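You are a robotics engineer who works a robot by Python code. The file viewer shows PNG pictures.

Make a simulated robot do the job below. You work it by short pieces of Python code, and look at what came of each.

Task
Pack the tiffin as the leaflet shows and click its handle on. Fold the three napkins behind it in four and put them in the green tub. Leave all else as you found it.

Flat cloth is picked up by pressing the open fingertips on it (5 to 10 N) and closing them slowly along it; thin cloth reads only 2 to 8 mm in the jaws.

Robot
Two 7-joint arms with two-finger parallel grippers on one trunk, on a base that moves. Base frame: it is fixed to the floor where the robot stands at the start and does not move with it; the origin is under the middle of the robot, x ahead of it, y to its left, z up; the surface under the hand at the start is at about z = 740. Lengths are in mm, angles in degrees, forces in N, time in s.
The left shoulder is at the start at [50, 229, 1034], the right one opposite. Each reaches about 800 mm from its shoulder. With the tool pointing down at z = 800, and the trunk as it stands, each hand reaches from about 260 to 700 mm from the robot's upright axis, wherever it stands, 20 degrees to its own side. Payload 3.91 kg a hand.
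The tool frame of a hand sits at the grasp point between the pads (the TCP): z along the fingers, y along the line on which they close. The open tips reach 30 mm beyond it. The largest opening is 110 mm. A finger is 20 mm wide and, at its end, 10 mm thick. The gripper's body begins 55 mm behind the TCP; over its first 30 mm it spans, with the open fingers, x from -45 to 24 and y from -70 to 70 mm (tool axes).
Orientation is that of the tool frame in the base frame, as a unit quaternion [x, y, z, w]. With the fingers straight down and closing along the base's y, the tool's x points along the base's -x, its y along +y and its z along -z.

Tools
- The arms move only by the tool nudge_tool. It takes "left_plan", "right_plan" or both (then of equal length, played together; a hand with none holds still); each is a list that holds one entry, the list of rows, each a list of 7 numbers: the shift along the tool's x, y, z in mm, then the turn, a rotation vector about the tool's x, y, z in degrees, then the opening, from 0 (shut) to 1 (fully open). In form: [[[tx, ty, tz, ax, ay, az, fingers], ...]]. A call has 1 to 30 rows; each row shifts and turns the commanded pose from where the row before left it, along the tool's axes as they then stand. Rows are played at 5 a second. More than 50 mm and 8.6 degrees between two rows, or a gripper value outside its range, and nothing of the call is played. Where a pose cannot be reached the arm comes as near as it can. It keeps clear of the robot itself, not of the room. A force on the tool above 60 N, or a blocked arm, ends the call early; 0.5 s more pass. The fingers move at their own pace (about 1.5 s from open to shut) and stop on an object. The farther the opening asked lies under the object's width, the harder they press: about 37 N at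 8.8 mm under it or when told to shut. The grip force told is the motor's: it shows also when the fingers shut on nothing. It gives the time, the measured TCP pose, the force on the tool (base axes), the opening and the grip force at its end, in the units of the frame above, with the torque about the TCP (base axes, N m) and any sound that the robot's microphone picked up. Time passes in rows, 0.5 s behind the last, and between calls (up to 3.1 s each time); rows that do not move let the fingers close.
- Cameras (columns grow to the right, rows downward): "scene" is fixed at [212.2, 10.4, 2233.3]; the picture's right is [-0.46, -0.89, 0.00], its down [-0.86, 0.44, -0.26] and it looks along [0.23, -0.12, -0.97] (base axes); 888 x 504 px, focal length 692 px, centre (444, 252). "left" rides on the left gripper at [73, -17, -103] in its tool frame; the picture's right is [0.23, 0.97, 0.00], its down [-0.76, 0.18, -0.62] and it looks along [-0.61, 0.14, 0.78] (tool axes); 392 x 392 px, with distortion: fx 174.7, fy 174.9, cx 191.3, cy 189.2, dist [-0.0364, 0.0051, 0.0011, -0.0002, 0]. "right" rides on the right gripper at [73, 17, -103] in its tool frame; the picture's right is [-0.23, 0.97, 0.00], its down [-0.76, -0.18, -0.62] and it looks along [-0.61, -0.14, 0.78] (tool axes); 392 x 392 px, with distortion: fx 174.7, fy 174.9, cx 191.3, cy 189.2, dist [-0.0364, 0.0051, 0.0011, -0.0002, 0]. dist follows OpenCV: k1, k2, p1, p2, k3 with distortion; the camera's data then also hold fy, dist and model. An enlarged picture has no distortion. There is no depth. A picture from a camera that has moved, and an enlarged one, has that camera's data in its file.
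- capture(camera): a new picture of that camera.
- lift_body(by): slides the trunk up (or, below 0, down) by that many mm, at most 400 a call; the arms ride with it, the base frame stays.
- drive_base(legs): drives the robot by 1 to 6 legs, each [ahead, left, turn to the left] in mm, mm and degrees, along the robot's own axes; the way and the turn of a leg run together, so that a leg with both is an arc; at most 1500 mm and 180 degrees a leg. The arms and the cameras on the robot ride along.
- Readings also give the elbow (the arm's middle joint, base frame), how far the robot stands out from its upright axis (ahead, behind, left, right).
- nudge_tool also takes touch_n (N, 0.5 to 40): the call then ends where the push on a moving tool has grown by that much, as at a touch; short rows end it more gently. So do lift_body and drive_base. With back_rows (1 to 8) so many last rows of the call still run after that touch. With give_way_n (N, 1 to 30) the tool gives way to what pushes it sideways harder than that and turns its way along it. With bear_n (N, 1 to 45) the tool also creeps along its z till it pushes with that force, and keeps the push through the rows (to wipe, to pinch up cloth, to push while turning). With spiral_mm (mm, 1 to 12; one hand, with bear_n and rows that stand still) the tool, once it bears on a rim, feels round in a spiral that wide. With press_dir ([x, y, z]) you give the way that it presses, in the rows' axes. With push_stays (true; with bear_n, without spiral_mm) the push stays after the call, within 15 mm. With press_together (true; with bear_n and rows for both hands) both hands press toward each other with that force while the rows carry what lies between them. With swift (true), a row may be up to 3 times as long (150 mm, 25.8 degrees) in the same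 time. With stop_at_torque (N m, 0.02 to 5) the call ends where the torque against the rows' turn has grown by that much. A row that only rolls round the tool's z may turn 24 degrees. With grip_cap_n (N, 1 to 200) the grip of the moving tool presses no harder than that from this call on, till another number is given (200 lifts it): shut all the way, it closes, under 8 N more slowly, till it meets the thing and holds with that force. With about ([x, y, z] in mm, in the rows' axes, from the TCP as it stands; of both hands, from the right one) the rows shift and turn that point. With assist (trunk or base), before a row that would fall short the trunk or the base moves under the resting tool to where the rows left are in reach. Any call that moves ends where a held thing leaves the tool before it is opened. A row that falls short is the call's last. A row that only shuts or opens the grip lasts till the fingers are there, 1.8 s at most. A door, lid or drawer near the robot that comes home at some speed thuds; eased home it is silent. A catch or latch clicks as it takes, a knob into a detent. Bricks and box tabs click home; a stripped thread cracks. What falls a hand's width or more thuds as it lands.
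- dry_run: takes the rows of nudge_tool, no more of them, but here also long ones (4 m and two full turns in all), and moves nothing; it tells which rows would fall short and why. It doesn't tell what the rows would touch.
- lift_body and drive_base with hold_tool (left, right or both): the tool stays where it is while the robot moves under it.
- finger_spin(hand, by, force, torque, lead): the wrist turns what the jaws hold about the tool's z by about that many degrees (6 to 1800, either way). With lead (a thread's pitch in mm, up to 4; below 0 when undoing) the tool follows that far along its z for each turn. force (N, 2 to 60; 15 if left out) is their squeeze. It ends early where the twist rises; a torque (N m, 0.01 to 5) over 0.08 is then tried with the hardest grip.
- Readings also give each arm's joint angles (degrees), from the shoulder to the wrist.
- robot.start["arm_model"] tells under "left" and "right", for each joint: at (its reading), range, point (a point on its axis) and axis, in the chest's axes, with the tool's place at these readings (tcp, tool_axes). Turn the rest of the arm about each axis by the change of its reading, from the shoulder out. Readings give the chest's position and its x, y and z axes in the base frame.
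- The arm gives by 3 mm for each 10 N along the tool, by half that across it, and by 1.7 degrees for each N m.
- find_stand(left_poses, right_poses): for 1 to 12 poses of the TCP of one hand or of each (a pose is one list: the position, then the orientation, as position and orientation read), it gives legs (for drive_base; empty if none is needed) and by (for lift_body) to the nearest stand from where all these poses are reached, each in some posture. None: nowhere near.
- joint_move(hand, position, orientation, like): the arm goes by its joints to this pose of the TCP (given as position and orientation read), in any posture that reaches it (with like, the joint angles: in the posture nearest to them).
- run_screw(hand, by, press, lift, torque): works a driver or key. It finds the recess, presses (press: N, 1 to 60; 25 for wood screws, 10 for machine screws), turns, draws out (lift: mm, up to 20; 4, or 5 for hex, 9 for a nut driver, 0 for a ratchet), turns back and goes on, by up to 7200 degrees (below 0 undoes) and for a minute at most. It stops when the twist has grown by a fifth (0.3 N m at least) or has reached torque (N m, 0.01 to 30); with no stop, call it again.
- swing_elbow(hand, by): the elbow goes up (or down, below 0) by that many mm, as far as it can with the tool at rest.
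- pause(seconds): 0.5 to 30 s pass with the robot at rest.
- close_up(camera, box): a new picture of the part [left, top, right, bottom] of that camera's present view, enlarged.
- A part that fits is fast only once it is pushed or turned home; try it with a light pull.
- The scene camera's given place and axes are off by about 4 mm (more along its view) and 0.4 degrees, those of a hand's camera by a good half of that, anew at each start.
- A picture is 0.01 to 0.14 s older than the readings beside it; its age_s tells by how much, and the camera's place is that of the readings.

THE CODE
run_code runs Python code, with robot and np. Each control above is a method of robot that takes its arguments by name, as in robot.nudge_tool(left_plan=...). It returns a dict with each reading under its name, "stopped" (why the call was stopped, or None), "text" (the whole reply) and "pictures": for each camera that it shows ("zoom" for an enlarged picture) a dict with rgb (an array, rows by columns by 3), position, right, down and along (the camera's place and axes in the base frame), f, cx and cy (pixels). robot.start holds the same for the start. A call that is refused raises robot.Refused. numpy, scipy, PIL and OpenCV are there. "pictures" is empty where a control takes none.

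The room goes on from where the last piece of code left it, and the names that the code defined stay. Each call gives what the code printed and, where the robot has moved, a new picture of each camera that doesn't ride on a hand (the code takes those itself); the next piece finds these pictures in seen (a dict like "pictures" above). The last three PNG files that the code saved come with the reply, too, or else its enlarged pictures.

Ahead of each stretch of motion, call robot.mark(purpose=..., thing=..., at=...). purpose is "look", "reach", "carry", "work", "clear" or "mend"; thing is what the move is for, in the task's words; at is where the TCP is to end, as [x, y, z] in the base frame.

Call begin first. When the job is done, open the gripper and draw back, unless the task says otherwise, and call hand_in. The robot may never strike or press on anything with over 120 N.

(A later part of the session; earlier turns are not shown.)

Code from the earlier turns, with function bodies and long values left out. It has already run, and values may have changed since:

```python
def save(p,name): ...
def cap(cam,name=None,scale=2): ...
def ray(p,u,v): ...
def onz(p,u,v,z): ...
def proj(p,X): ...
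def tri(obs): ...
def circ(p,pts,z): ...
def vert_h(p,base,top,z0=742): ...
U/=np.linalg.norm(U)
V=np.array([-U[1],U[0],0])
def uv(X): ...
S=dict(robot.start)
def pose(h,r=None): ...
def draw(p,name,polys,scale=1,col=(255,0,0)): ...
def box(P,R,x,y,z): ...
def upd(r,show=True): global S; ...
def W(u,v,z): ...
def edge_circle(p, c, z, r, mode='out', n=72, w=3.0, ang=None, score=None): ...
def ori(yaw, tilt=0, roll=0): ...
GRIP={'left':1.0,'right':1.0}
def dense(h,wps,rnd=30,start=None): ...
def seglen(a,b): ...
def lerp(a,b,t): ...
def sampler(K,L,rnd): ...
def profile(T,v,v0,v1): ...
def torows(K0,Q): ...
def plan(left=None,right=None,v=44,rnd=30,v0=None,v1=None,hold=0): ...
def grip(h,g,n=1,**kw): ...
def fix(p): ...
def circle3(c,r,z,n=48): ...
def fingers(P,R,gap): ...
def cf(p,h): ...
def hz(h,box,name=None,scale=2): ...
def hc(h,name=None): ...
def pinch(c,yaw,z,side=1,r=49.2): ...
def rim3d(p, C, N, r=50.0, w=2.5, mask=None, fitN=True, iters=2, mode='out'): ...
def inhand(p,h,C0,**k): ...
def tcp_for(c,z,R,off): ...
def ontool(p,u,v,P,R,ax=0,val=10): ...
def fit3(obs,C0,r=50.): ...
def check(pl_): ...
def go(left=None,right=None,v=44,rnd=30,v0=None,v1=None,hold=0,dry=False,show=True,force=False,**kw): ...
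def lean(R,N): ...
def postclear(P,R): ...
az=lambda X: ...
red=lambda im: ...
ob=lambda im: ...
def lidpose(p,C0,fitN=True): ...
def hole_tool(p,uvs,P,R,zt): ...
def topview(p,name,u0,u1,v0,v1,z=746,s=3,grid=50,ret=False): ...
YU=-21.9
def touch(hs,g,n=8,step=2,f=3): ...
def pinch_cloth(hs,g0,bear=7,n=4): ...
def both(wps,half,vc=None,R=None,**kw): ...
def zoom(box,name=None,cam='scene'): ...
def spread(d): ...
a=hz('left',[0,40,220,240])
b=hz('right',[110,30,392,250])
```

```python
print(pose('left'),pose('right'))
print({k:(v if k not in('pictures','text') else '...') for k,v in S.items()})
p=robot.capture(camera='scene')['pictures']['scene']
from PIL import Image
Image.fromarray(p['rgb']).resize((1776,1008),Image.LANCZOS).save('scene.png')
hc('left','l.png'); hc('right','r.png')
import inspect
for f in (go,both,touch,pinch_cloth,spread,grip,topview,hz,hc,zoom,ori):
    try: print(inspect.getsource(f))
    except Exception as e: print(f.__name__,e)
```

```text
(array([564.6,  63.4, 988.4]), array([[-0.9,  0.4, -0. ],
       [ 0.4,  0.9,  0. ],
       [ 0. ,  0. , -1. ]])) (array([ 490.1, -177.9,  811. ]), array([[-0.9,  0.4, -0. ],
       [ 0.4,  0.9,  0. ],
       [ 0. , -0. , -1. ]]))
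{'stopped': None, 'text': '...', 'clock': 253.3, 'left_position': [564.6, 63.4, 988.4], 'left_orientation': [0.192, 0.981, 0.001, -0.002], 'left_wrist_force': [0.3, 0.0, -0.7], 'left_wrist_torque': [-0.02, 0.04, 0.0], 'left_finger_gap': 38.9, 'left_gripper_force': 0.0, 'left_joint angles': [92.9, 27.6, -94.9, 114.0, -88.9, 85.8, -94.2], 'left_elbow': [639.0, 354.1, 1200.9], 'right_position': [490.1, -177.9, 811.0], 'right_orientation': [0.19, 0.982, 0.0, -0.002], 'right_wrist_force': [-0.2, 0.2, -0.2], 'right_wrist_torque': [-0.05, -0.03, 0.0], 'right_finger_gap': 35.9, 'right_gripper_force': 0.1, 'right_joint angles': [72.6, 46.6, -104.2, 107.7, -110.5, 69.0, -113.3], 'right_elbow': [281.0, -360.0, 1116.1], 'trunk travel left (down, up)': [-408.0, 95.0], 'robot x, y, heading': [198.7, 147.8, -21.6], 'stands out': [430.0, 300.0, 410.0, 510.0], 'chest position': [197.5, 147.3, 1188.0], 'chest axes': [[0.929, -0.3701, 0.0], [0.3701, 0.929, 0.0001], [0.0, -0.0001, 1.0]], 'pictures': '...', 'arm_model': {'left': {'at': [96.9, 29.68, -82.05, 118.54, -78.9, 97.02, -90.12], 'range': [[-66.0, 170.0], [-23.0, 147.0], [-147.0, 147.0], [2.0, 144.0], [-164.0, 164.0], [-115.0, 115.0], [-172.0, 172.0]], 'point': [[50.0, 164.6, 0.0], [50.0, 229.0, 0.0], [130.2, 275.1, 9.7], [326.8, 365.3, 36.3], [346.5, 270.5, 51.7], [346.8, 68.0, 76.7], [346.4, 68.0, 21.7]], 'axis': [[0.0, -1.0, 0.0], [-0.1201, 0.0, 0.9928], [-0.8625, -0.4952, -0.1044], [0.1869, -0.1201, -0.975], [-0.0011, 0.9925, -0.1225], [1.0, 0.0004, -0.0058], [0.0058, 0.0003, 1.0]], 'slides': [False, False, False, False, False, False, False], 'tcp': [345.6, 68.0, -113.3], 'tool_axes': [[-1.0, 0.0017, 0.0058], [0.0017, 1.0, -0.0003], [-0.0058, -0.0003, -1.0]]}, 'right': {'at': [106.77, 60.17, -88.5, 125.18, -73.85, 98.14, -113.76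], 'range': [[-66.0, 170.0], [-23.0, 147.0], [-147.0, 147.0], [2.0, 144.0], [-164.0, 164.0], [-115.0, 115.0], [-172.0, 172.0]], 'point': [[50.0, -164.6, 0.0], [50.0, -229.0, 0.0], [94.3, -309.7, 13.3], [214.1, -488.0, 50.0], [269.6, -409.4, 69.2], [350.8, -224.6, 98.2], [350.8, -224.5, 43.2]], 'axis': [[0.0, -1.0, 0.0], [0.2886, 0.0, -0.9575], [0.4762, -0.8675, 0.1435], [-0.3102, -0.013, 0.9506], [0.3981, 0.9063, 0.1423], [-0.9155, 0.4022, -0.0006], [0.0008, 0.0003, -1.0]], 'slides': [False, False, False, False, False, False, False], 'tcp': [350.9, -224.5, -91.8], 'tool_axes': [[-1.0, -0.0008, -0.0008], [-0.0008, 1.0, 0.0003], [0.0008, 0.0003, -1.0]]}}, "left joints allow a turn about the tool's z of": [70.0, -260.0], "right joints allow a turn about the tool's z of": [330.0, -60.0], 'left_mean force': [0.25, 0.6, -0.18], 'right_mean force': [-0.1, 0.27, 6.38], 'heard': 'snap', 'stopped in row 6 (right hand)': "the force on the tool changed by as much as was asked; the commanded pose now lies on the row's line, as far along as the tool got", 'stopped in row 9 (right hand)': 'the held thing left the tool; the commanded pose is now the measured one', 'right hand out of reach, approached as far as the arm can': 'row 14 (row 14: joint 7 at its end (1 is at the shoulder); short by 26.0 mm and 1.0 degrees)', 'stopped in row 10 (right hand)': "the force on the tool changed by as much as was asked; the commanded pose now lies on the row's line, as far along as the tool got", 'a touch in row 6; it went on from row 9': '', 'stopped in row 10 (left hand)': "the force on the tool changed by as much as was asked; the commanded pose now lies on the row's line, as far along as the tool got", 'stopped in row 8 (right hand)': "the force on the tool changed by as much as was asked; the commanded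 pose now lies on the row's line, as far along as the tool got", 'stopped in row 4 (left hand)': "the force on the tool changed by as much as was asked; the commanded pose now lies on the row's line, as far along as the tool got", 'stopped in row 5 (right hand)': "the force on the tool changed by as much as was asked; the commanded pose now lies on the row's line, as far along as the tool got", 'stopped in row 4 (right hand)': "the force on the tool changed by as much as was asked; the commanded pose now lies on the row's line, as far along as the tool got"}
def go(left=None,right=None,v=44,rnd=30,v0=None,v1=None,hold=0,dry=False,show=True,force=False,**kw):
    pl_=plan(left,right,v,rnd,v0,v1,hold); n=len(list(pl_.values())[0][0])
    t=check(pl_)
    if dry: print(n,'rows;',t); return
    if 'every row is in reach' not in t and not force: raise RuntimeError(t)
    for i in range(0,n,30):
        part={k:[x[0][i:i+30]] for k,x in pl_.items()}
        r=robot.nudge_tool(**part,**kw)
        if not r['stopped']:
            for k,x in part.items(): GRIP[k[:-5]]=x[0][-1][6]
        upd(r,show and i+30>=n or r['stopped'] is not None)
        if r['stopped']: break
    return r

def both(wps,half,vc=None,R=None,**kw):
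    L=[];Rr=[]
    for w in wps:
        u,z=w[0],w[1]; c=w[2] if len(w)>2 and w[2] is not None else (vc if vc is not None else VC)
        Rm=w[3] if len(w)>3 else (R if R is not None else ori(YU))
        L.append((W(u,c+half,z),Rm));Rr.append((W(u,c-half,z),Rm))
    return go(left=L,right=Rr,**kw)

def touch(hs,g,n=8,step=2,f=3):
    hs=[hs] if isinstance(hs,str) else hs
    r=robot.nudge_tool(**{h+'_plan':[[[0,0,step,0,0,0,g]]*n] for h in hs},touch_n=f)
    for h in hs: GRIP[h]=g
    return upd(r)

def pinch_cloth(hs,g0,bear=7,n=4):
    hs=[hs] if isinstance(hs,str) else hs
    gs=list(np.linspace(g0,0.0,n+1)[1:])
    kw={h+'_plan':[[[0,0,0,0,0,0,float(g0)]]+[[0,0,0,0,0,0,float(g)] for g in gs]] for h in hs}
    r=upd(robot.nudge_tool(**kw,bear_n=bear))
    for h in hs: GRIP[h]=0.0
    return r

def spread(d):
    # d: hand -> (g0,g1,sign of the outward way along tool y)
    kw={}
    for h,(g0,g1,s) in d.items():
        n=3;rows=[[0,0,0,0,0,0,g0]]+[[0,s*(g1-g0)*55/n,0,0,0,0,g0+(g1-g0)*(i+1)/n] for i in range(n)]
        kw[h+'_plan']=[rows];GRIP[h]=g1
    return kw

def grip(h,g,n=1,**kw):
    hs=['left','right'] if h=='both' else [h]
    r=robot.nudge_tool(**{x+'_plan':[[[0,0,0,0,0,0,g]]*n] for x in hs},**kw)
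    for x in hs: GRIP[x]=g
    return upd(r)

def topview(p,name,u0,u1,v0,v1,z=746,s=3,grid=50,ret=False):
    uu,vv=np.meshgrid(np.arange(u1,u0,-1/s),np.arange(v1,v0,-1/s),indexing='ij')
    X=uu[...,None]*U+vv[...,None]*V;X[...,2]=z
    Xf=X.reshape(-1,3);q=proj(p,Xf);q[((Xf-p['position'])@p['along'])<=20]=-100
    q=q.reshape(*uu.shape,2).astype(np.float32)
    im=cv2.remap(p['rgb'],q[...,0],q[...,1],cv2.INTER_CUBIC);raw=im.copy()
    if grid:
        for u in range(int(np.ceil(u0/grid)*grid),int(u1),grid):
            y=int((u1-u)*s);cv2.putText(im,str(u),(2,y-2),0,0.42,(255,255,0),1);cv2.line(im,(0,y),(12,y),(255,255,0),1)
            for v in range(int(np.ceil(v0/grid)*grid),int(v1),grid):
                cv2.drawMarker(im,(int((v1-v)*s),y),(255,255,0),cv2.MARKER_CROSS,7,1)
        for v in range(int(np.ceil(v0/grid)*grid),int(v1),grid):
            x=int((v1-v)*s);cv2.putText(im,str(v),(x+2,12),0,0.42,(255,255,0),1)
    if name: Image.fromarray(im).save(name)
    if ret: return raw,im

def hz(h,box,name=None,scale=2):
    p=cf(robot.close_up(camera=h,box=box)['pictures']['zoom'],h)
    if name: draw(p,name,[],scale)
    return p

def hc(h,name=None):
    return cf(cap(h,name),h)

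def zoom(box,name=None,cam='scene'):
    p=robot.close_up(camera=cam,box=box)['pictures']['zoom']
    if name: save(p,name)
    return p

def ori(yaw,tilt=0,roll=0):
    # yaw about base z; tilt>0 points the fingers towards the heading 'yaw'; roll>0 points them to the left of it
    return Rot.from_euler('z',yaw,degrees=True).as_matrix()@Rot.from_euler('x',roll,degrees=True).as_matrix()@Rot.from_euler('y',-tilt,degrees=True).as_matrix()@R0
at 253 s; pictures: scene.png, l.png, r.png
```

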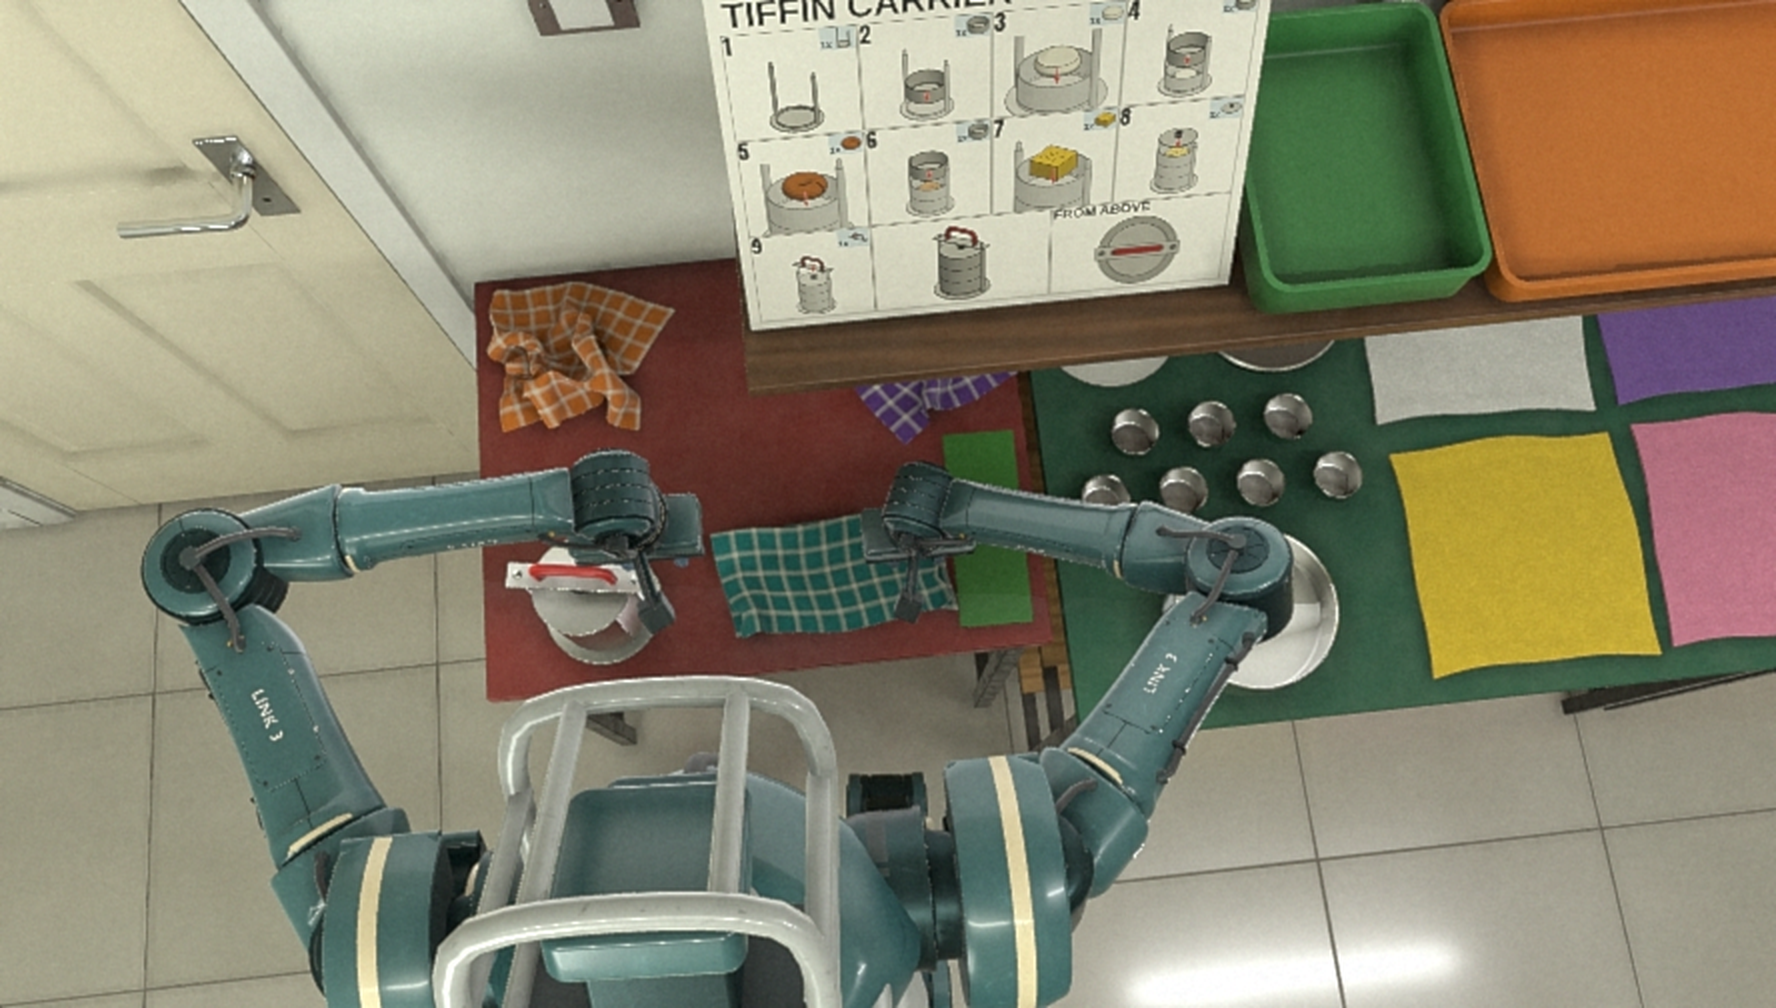

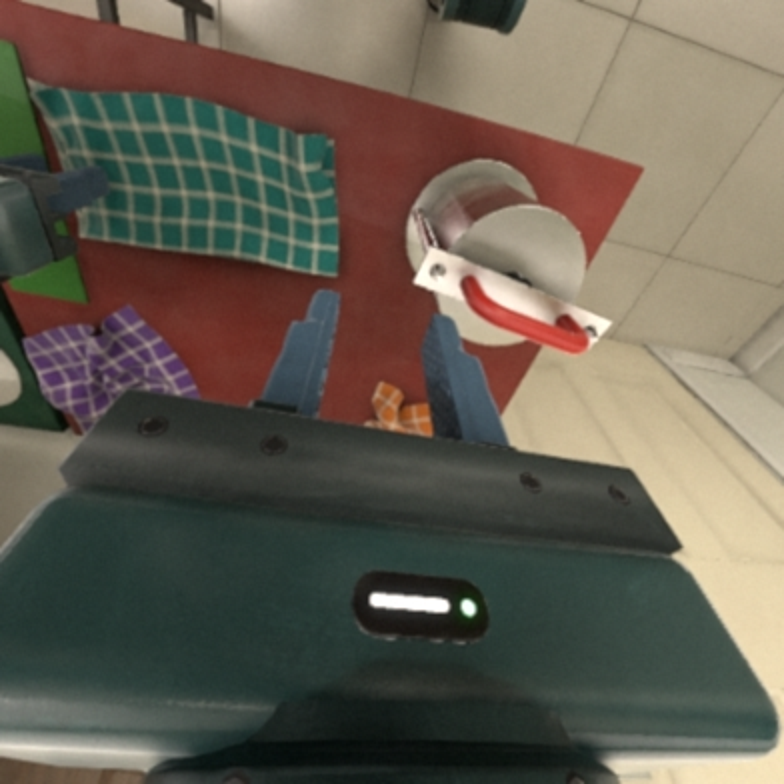

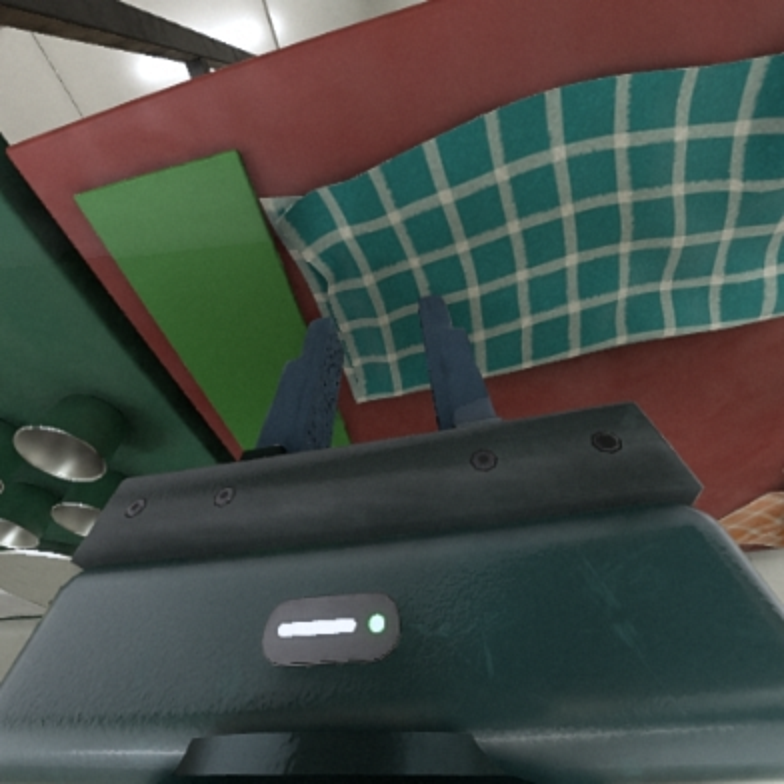

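```python
pr=hc('right'); pl=hc('left')
topview(pr,'a.png',420,620,-60,260,z=747,s=3)
topview(pl,'b.png',420,620,-60,260,z=747,s=3)
print(uv(pose('right')[0]))
```

```text
[521.1  17.7 811. ]
at 253 s; pictures: a.png, b.png
```

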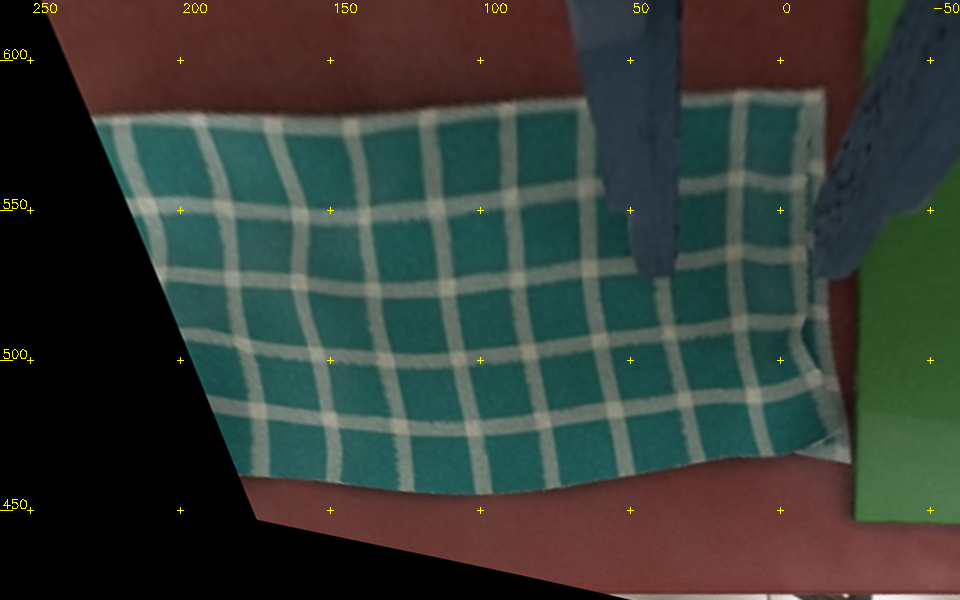

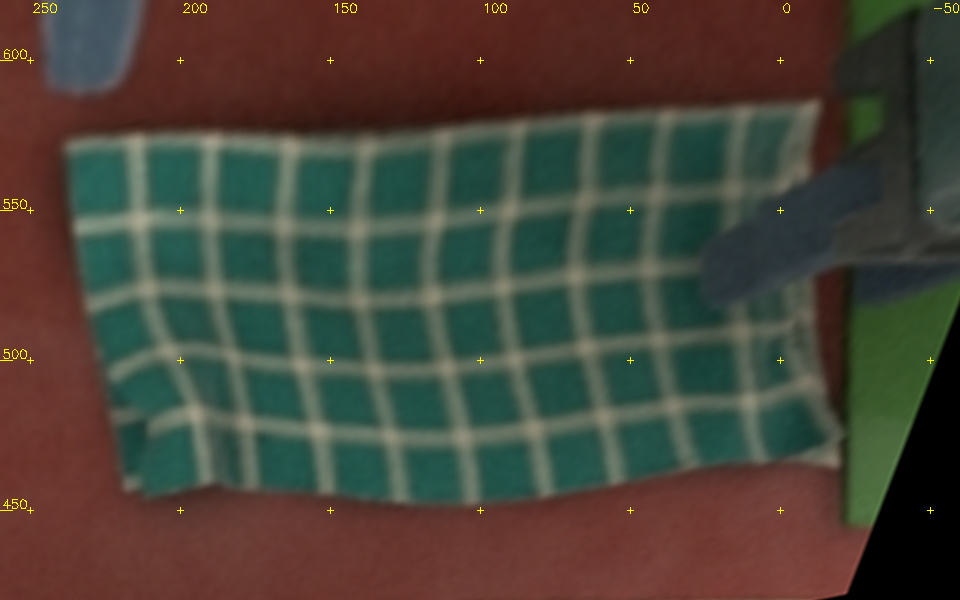

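```python
robot.mark(purpose='reach',thing='teal napkin',at=W(523,18,777).tolist())
go(right=[(W(523,18,785),ori(YU),0.32)],v=25,show=False)
touch('right',0.32)
pinch_cloth('right',0.32,bear=8)
hz('right',[90,70,300,280],'a.png'); hz('left',[0,30,130,160],'b.png')
```

```text
stopped: stopped in row 6 (right hand): the force on the tool changed by as much as was asked; the commanded pose now lies on the row's line, as far along as the tool got | t 256.1
left [564.8  63.9 988.5] uv [500.2 269.9 988.5] F [0.4, 0.4, -0.5] gap 38.9 gf 0.0 elb [ 460.8  566.9 1200.9]
right [ 492.5 -178.6  776.4] uv [523.6  18.  776.4] F [0.2, -0.1, 1.0] gap 35.9 gf 0.0 elb [ 396.9 -220.9 1098.9]
right joints allow a turn about the tool's z of: [330.0, -60.0] stopped in row 6 (right hand): the force on the tool changed by as much as was asked; the commanded pose now lies on the row's line, as far along as the tool got
stopped: None | t 262.7
left [564.7  64.2 989. ] uv [500.  270.2 989. ] F [0.6, 0.4, -0.8] gap 38.9 gf 0.1 elb [ 460.8  566.9 1200.9]
right [ 492.6 -178.5  775.9] uv [523.6  18.1 775.9] F [0.0, -1.8, 9.0] gap 2.1 gf 13.7 elb [ 397.3 -219.6 1098. ]
right joints allow a turn about the tool's z of: [330.0, -60.0]
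at 263 s; pictures: scene, a.png, b.png
```

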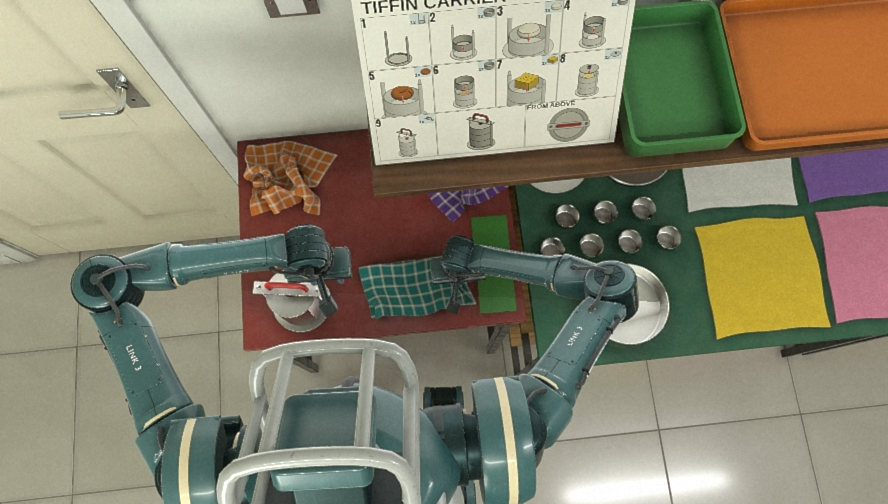

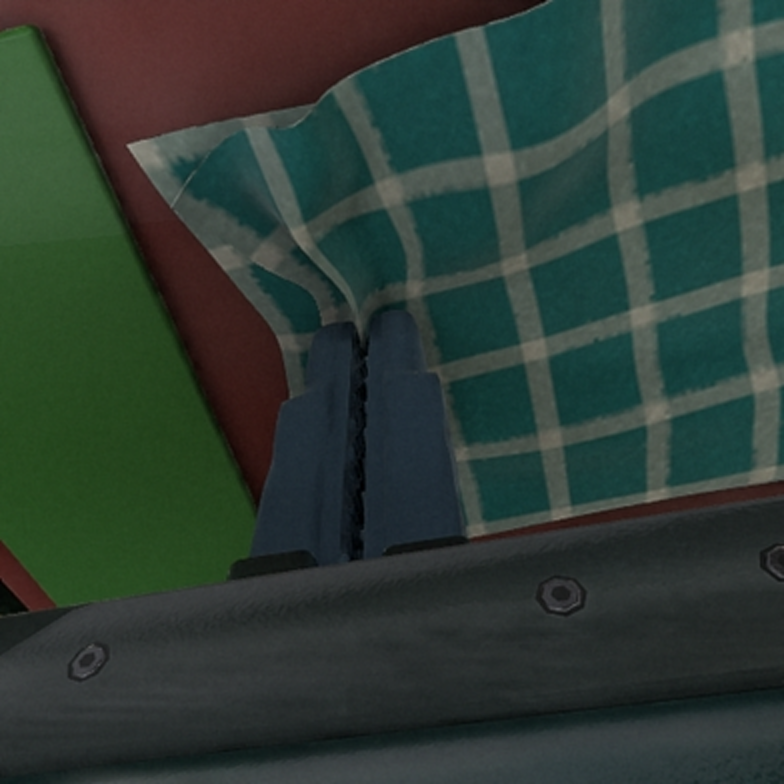

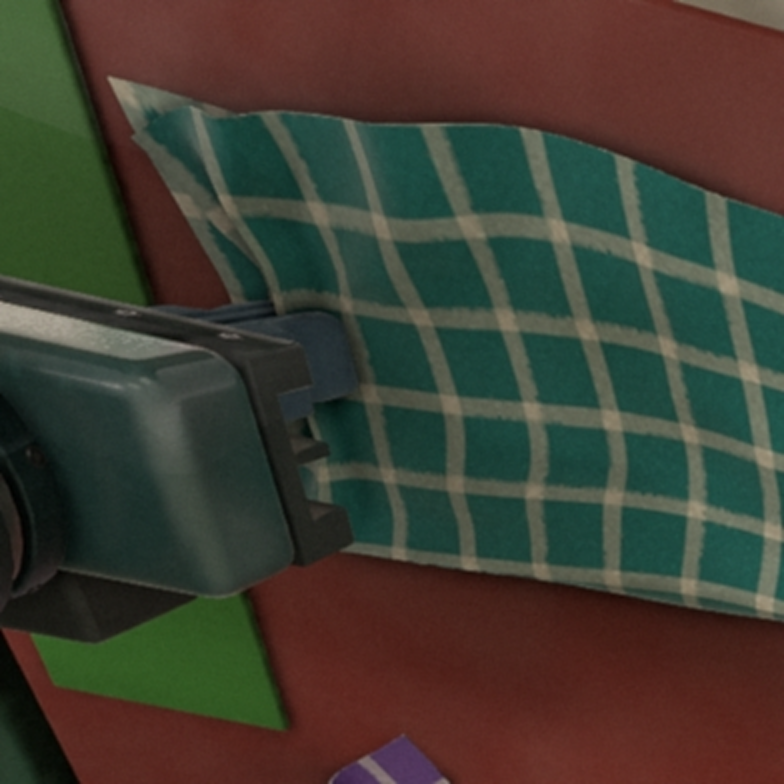

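```python
robot.mark(purpose='work',thing='teal napkin',at=W(521,35,825).tolist())
go(right=[(W(523,20,795),ori(YU),0.0),(W(522,32,825),None,None)],v=22)
hz('right',[70,50,310,290],'a.png'); hz('left',[0,20,170,190],'b.png'); zoom([350,200,530,340],'c.png')
```

```text
stopped: None | t 264.0
left [565.1  63.9 988.9] uv [500.5 270.  988.9] F [0.3, 0.2, -0.4] gap 38.9 gf 0.0 elb [ 460.8  566.9 1200.9]
right [ 495.8 -165.5  821.4] uv [521.8  31.3 821.4] F [0.3, -0.3, -0.1] gap 2.1 gf 13.2 elb [ 400.5 -223.9 1116.2]
right joints allow a turn about the tool's z of: [320.0, -60.0]
at 264 s; pictures: scene, a.png, b.png, c.png
```

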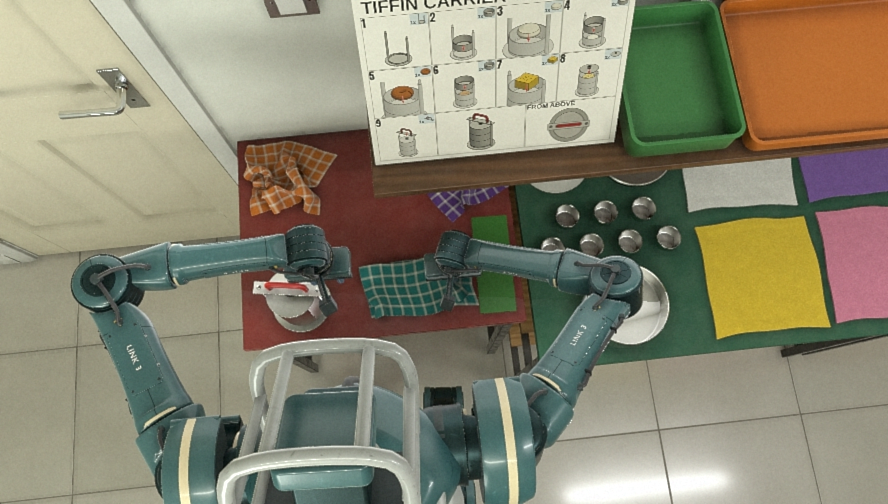

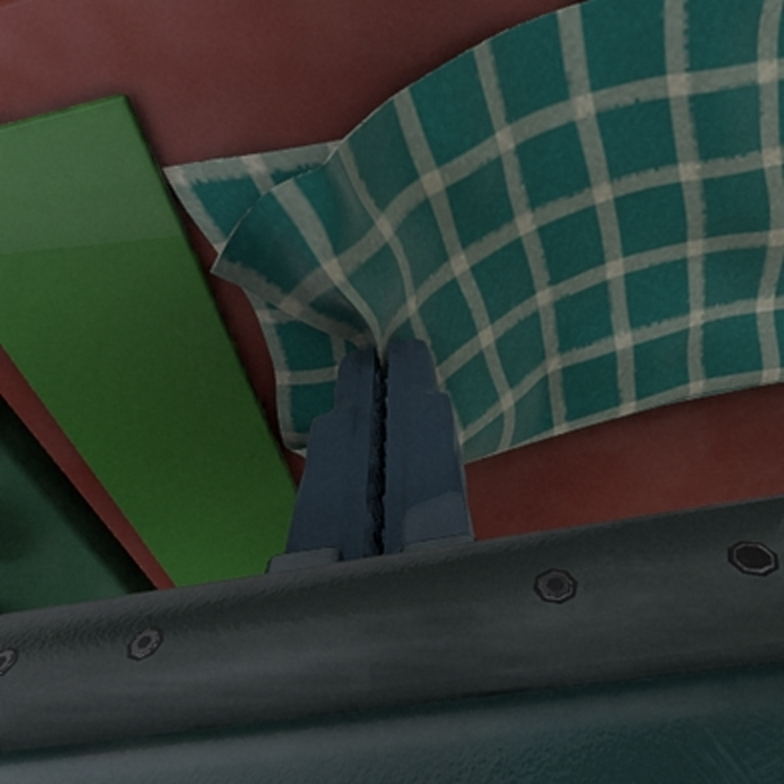

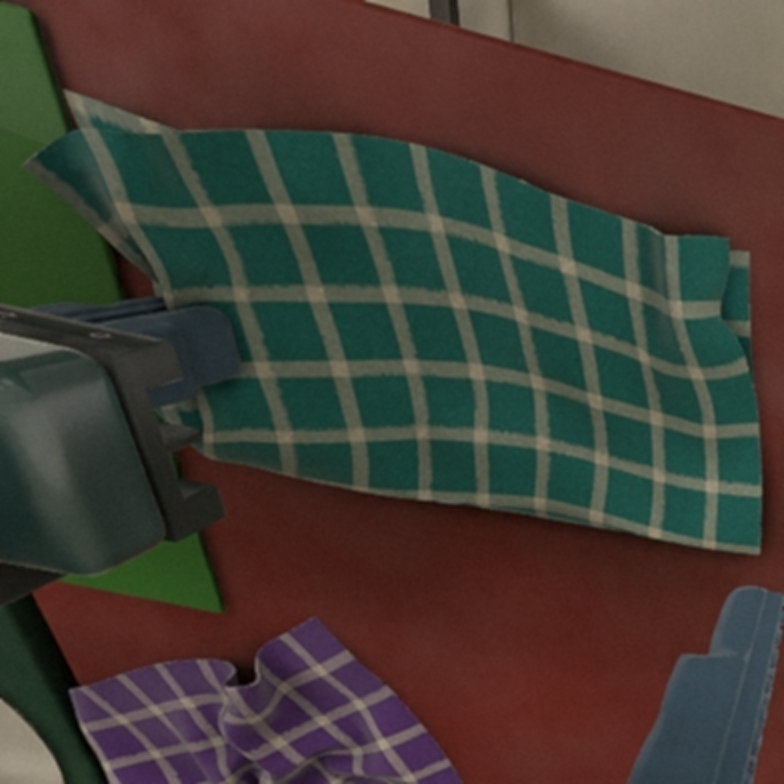

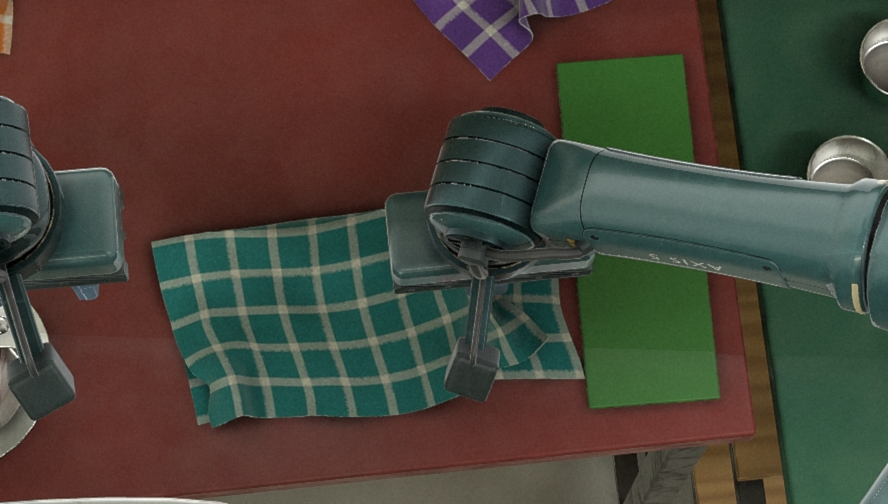

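```python
robot.mark(purpose='mend',thing='teal napkin',at=W(523,18,783).tolist())
Rr=ori(YU,0,1.5)
go(right=[(W(523,35,783),Rr,0.0)],v=20,show=False)
r=upd(robot.nudge_tool(**spread({'right':(0.0,0.32,-1)})))
pr=hz('right',[70,50,310,290],'a.png'); hz('left',[0,20,170,190],'b.png'); topview(hc('right'),'c.png',450,610,-50,110,z=747,s=5,grid=25)
```

```text
stopped: None | t 266.2
left [565.   63.8 988.8] uv [500.4 269.9 988.8] F [0.2, 0.2, -0.6] gap 38.9 gf 0.0 elb [ 460.8  566.9 1200.9]
right [ 491.6 -178.7  782.4] uv [522.8  17.5 782.4] F [0.1, 0.1, 0.4] gap 34.7 gf 0.3 elb [ 392.7 -225.9 1099.9]
right joints allow a turn about the tool's z of: [300.0, -60.0]
at 266 s; pictures: scene, a.png, b.png, c.png
```

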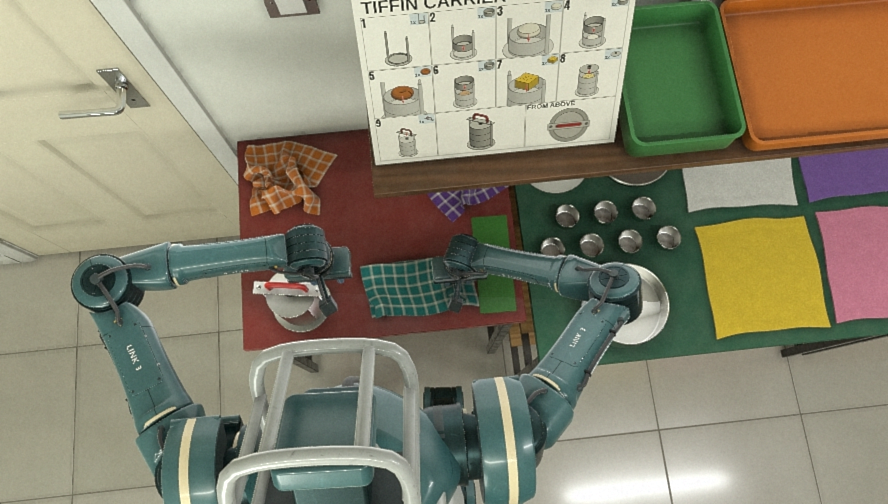

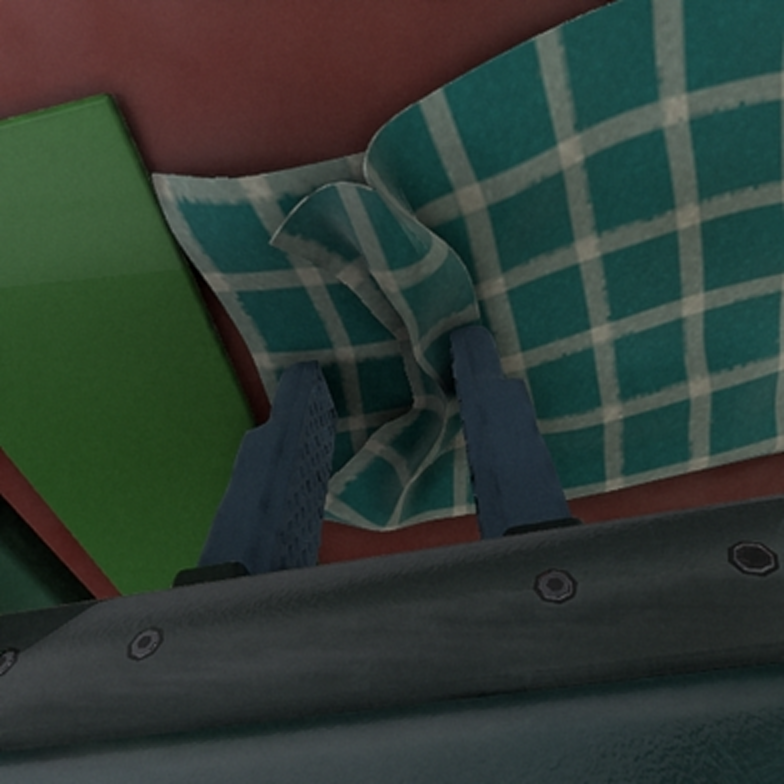

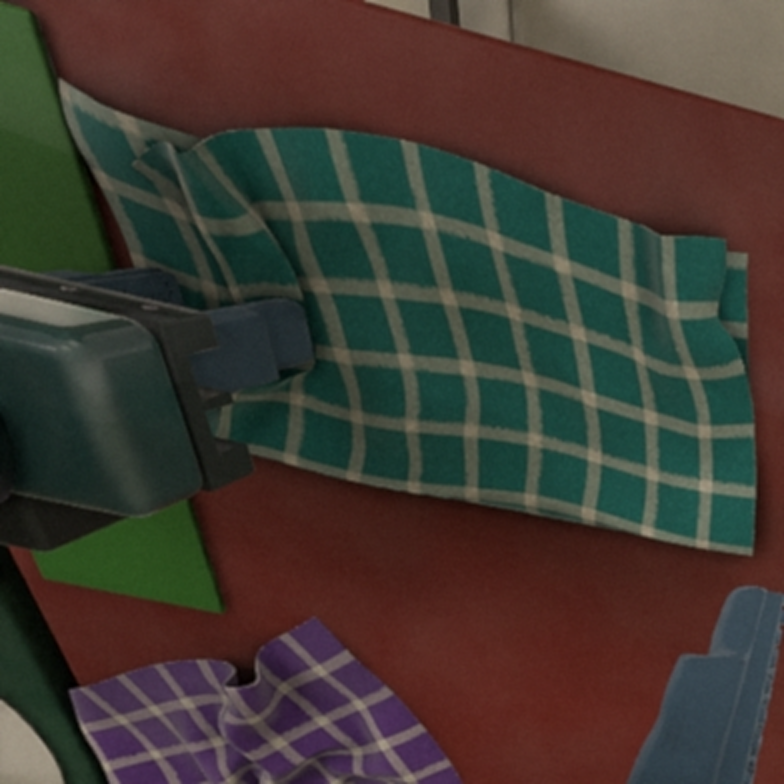

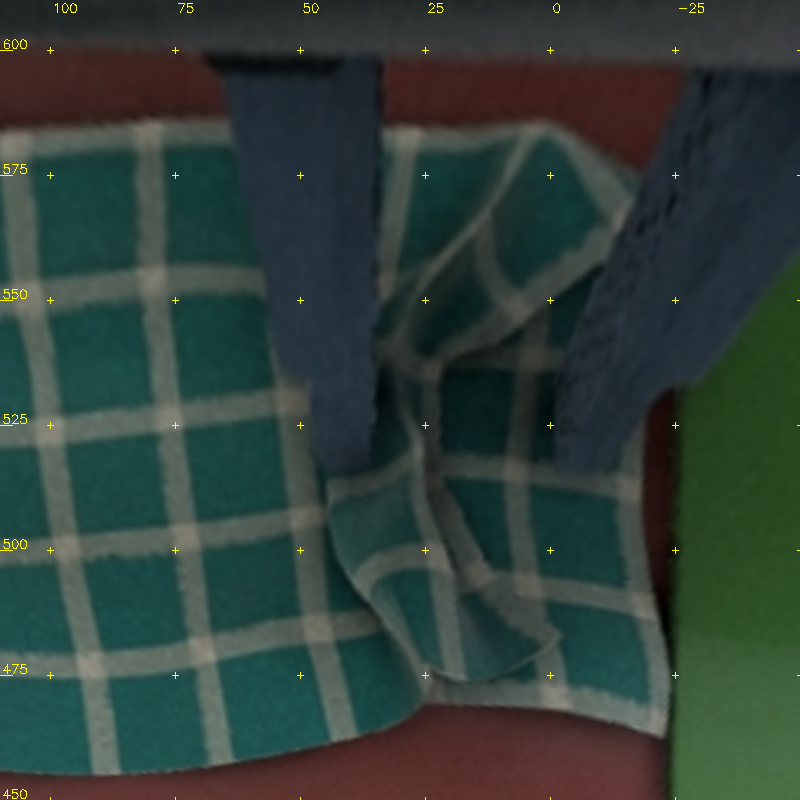

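```python
def tq(h):
    T=np.array(S[h+'_wrist_torque']);F=np.array(S[h+'_wrist_force'])
    return 'Tu %.3f Tv %.3f Fz %.1f'%(T@U,T@V,F[2])
print(tq('right'))
robot.mark(purpose='reach',thing='teal napkin',at=W(523,35,776).tolist())
touch('right',0.32,n=6); print(tq('right'))
def sweep(h,g0,s,n=5,bear=8):
    # closes from g0 to 0; the finger on the side s (tool y) stays put
    rows=[[0,0,0,0,0,0,g0]]*2+[[0,s*g0*55/n,0,0,0,0,max(0.0,g0*(1-(i+1)/n))] for i in range(n)]+[[0,0,0,0,0,0,0.0]]
    r=robot.nudge_tool(**{h+'_plan':[rows]},bear_n=bear);GRIP[h]=0.0
    return upd(r)
sweep('right',0.32,+1); print(tq('right'))
pr=hz('right',[70,50,310,290],'a.png'); hz('left',[0,20,170,190],'b.png')
```

```text
Tu -0.019 Tv -0.007 Fz 0.4
stopped: stopped in row 5 (right hand): the force on the tool changed by as much as was asked; the commanded pose now lies on the row's line, as far along as the tool got | t 267.8
left [565.   63.9 988.7] uv [500.4 270.  988.7] F [0.3, 0.5, -0.7] gap 38.9 gf 0.1 elb [ 460.8  566.9 1200.9]
right [ 491.9 -178.8  776.3] uv [523.1  17.5 776.3] F [-0.4, -0.6, 0.6] gap 34.7 gf 0.0 elb [ 392.9 -224.6 1097.1]
right joints allow a turn about the tool's z of: [330.0, -60.0] stopped in row 5 (right hand): the force on the tool changed by as much as was asked; the commanded pose now lies on the row's line, as far along as the tool got
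Tu 0.072 Tv -0.046 Fz 0.6
stopped: None | t 269.6
left [564.8  64.1 988.8] uv [500.1 270.1 988.8] F [0.5, 0.3, -0.5] gap 38.9 gf 0.1 elb [ 460.8  566.9 1200.9]
right [ 498.9 -162.9  775.8] uv [523.7  34.9 775.8] F [-0.5, -1.9, 6.8] gap 2.8 gf 28.3 elb [ 401.1 -212.9 1092.9]
right joints allow a turn about the tool's z of: [330.0, -60.0]
Tu 0.013 Tv -0.006 Fz 6.8
at 270 s; pictures: scene, a.png, b.png
```

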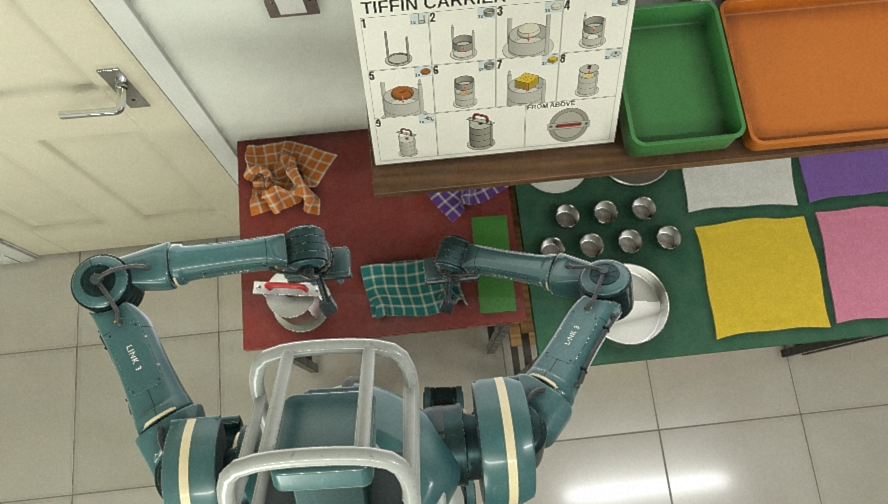

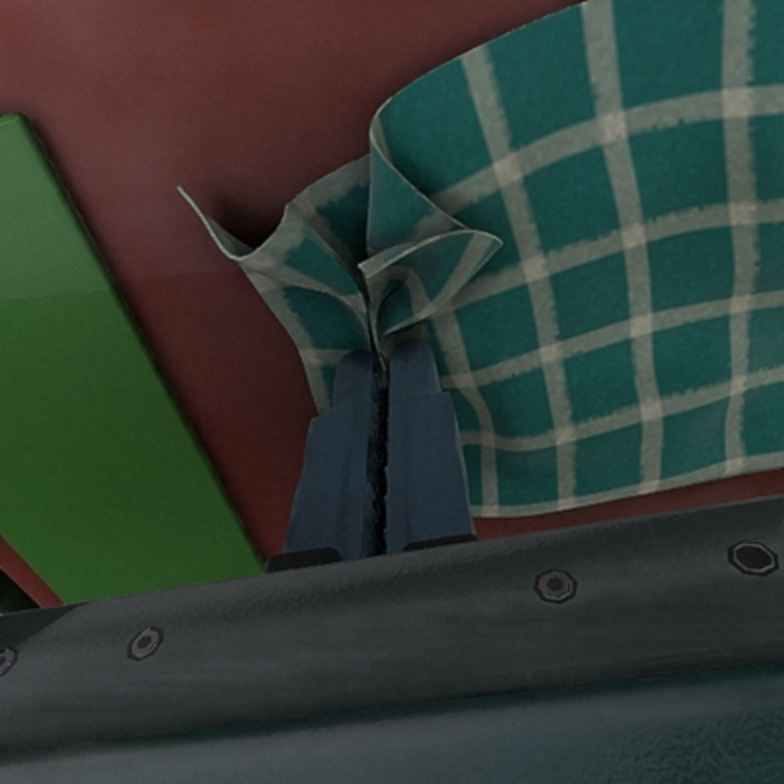

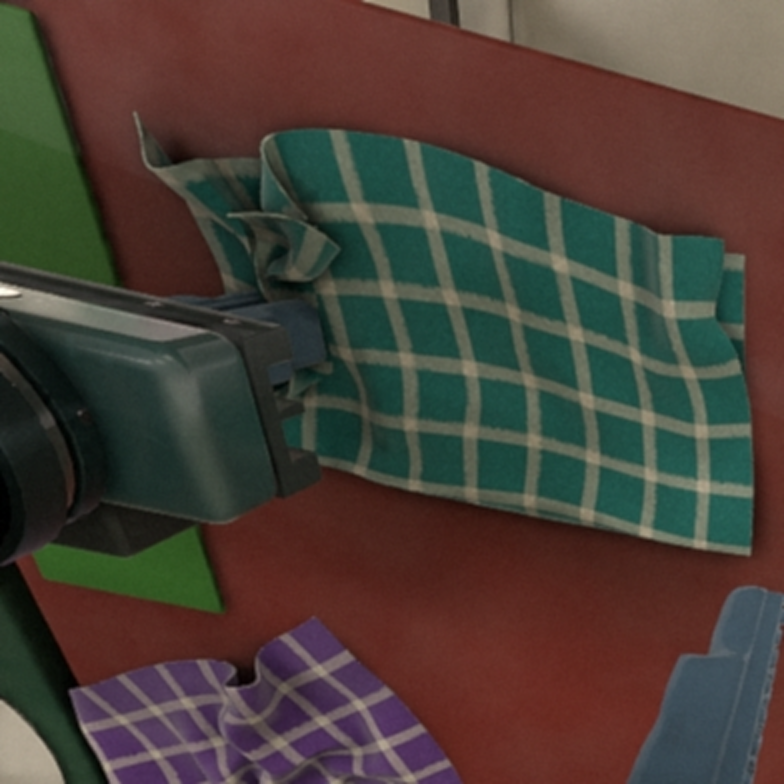

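```python
robot.mark(purpose='work',thing='teal napkin',at=W(521,55,850).tolist())
go(right=[(W(523,37,800),ori(YU),0.0),(W(521,55,850),None,None)],v=24)
hz('right',[70,50,310,290],'a.png'); hz('left',[0,20,170,190],'b.png'); zoom([350,200,530,340],'c.png')
```

```text
stopped: None | t 271.0
left [565.   63.9 988.8] uv [500.4 270.  988.8] F [0.1, 0.4, -0.4] gap 38.9 gf 0.1 elb [ 460.8  566.9 1200.9]
right [ 502.6 -142.8  847. ] uv [519.6  54.9 847. ] F [0.2, -0.2, 0.1] gap 2.8 gf 28.1 elb [ 411.  -213.1 1120. ]
right joints allow a turn about the tool's z of: [290.0, -60.0]
at 271 s; pictures: scene, a.png, b.png, c.png
```

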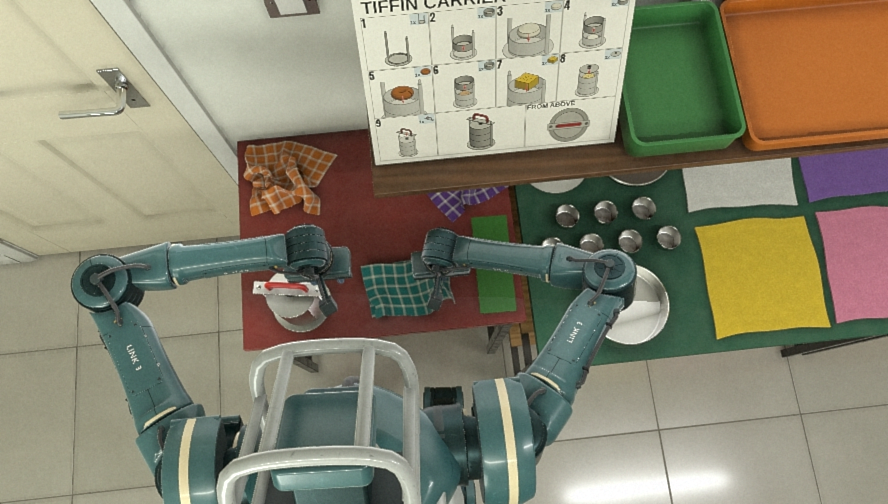

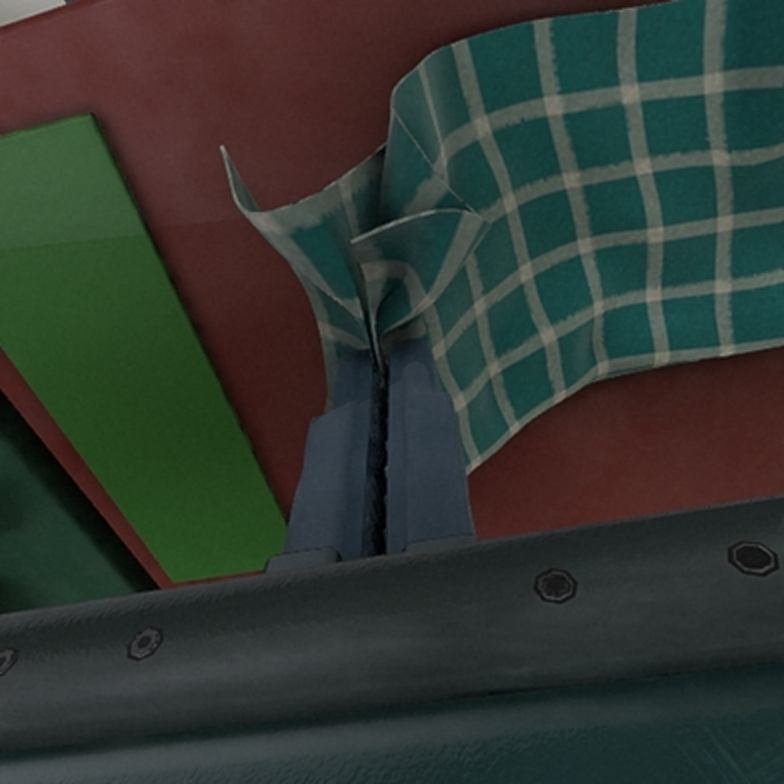

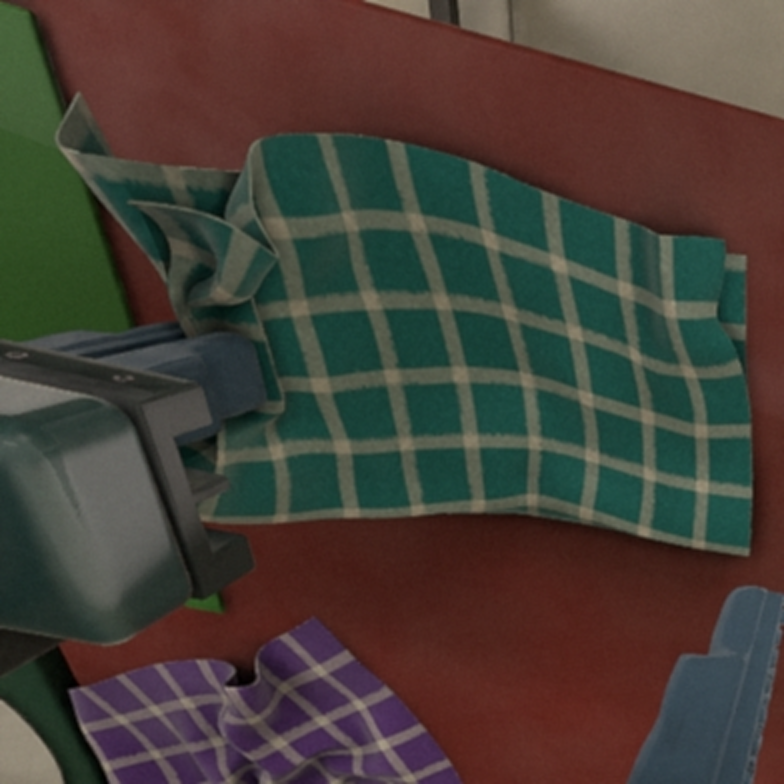

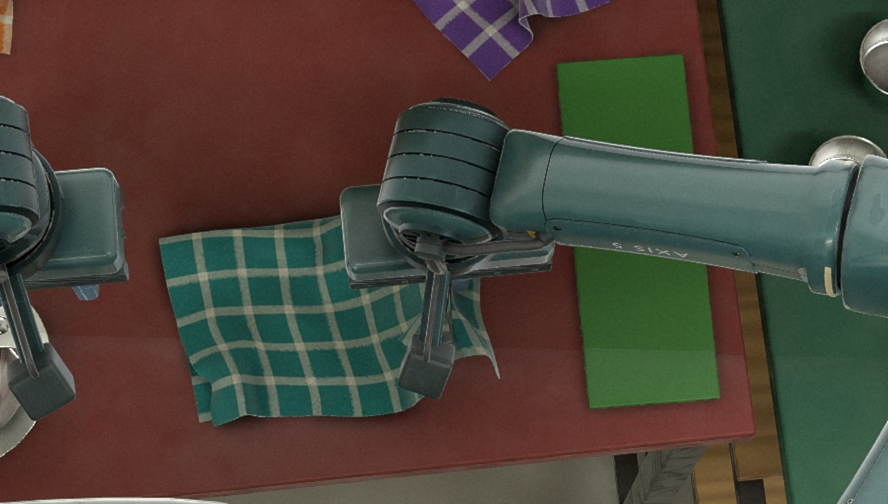

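```python
robot.mark(purpose='work',thing='teal napkin',at=W(520,40,995).tolist())
go(right=[(W(520,62,920),ori(YU),0.0),(W(520,40,995),None,None)],v=30)
pr=hz('right',[70,50,310,290],'a.png'); pl=hz('left',[0,20,200,220],'b.png'); zoom([350,200,530,340],'c.png')
```

```text
stopped: None | t 273.0
left [565.   63.9 988.8] uv [500.4 270.  988.8] F [0.2, 0.3, -0.2] gap 38.9 gf 0.1 elb [ 460.8  566.7 1200. ]
right [ 497.2 -157.   995.5] uv [519.9  39.8 995.5] F [0.6, -0.1, -0.2] gap 2.8 gf 28.3 elb [ 400.6 -235.4 1188.1]
right joints allow a turn about the tool's z of: [280.0, -60.0]
at 274 s; pictures: scene, a.png, b.png, c.png
```

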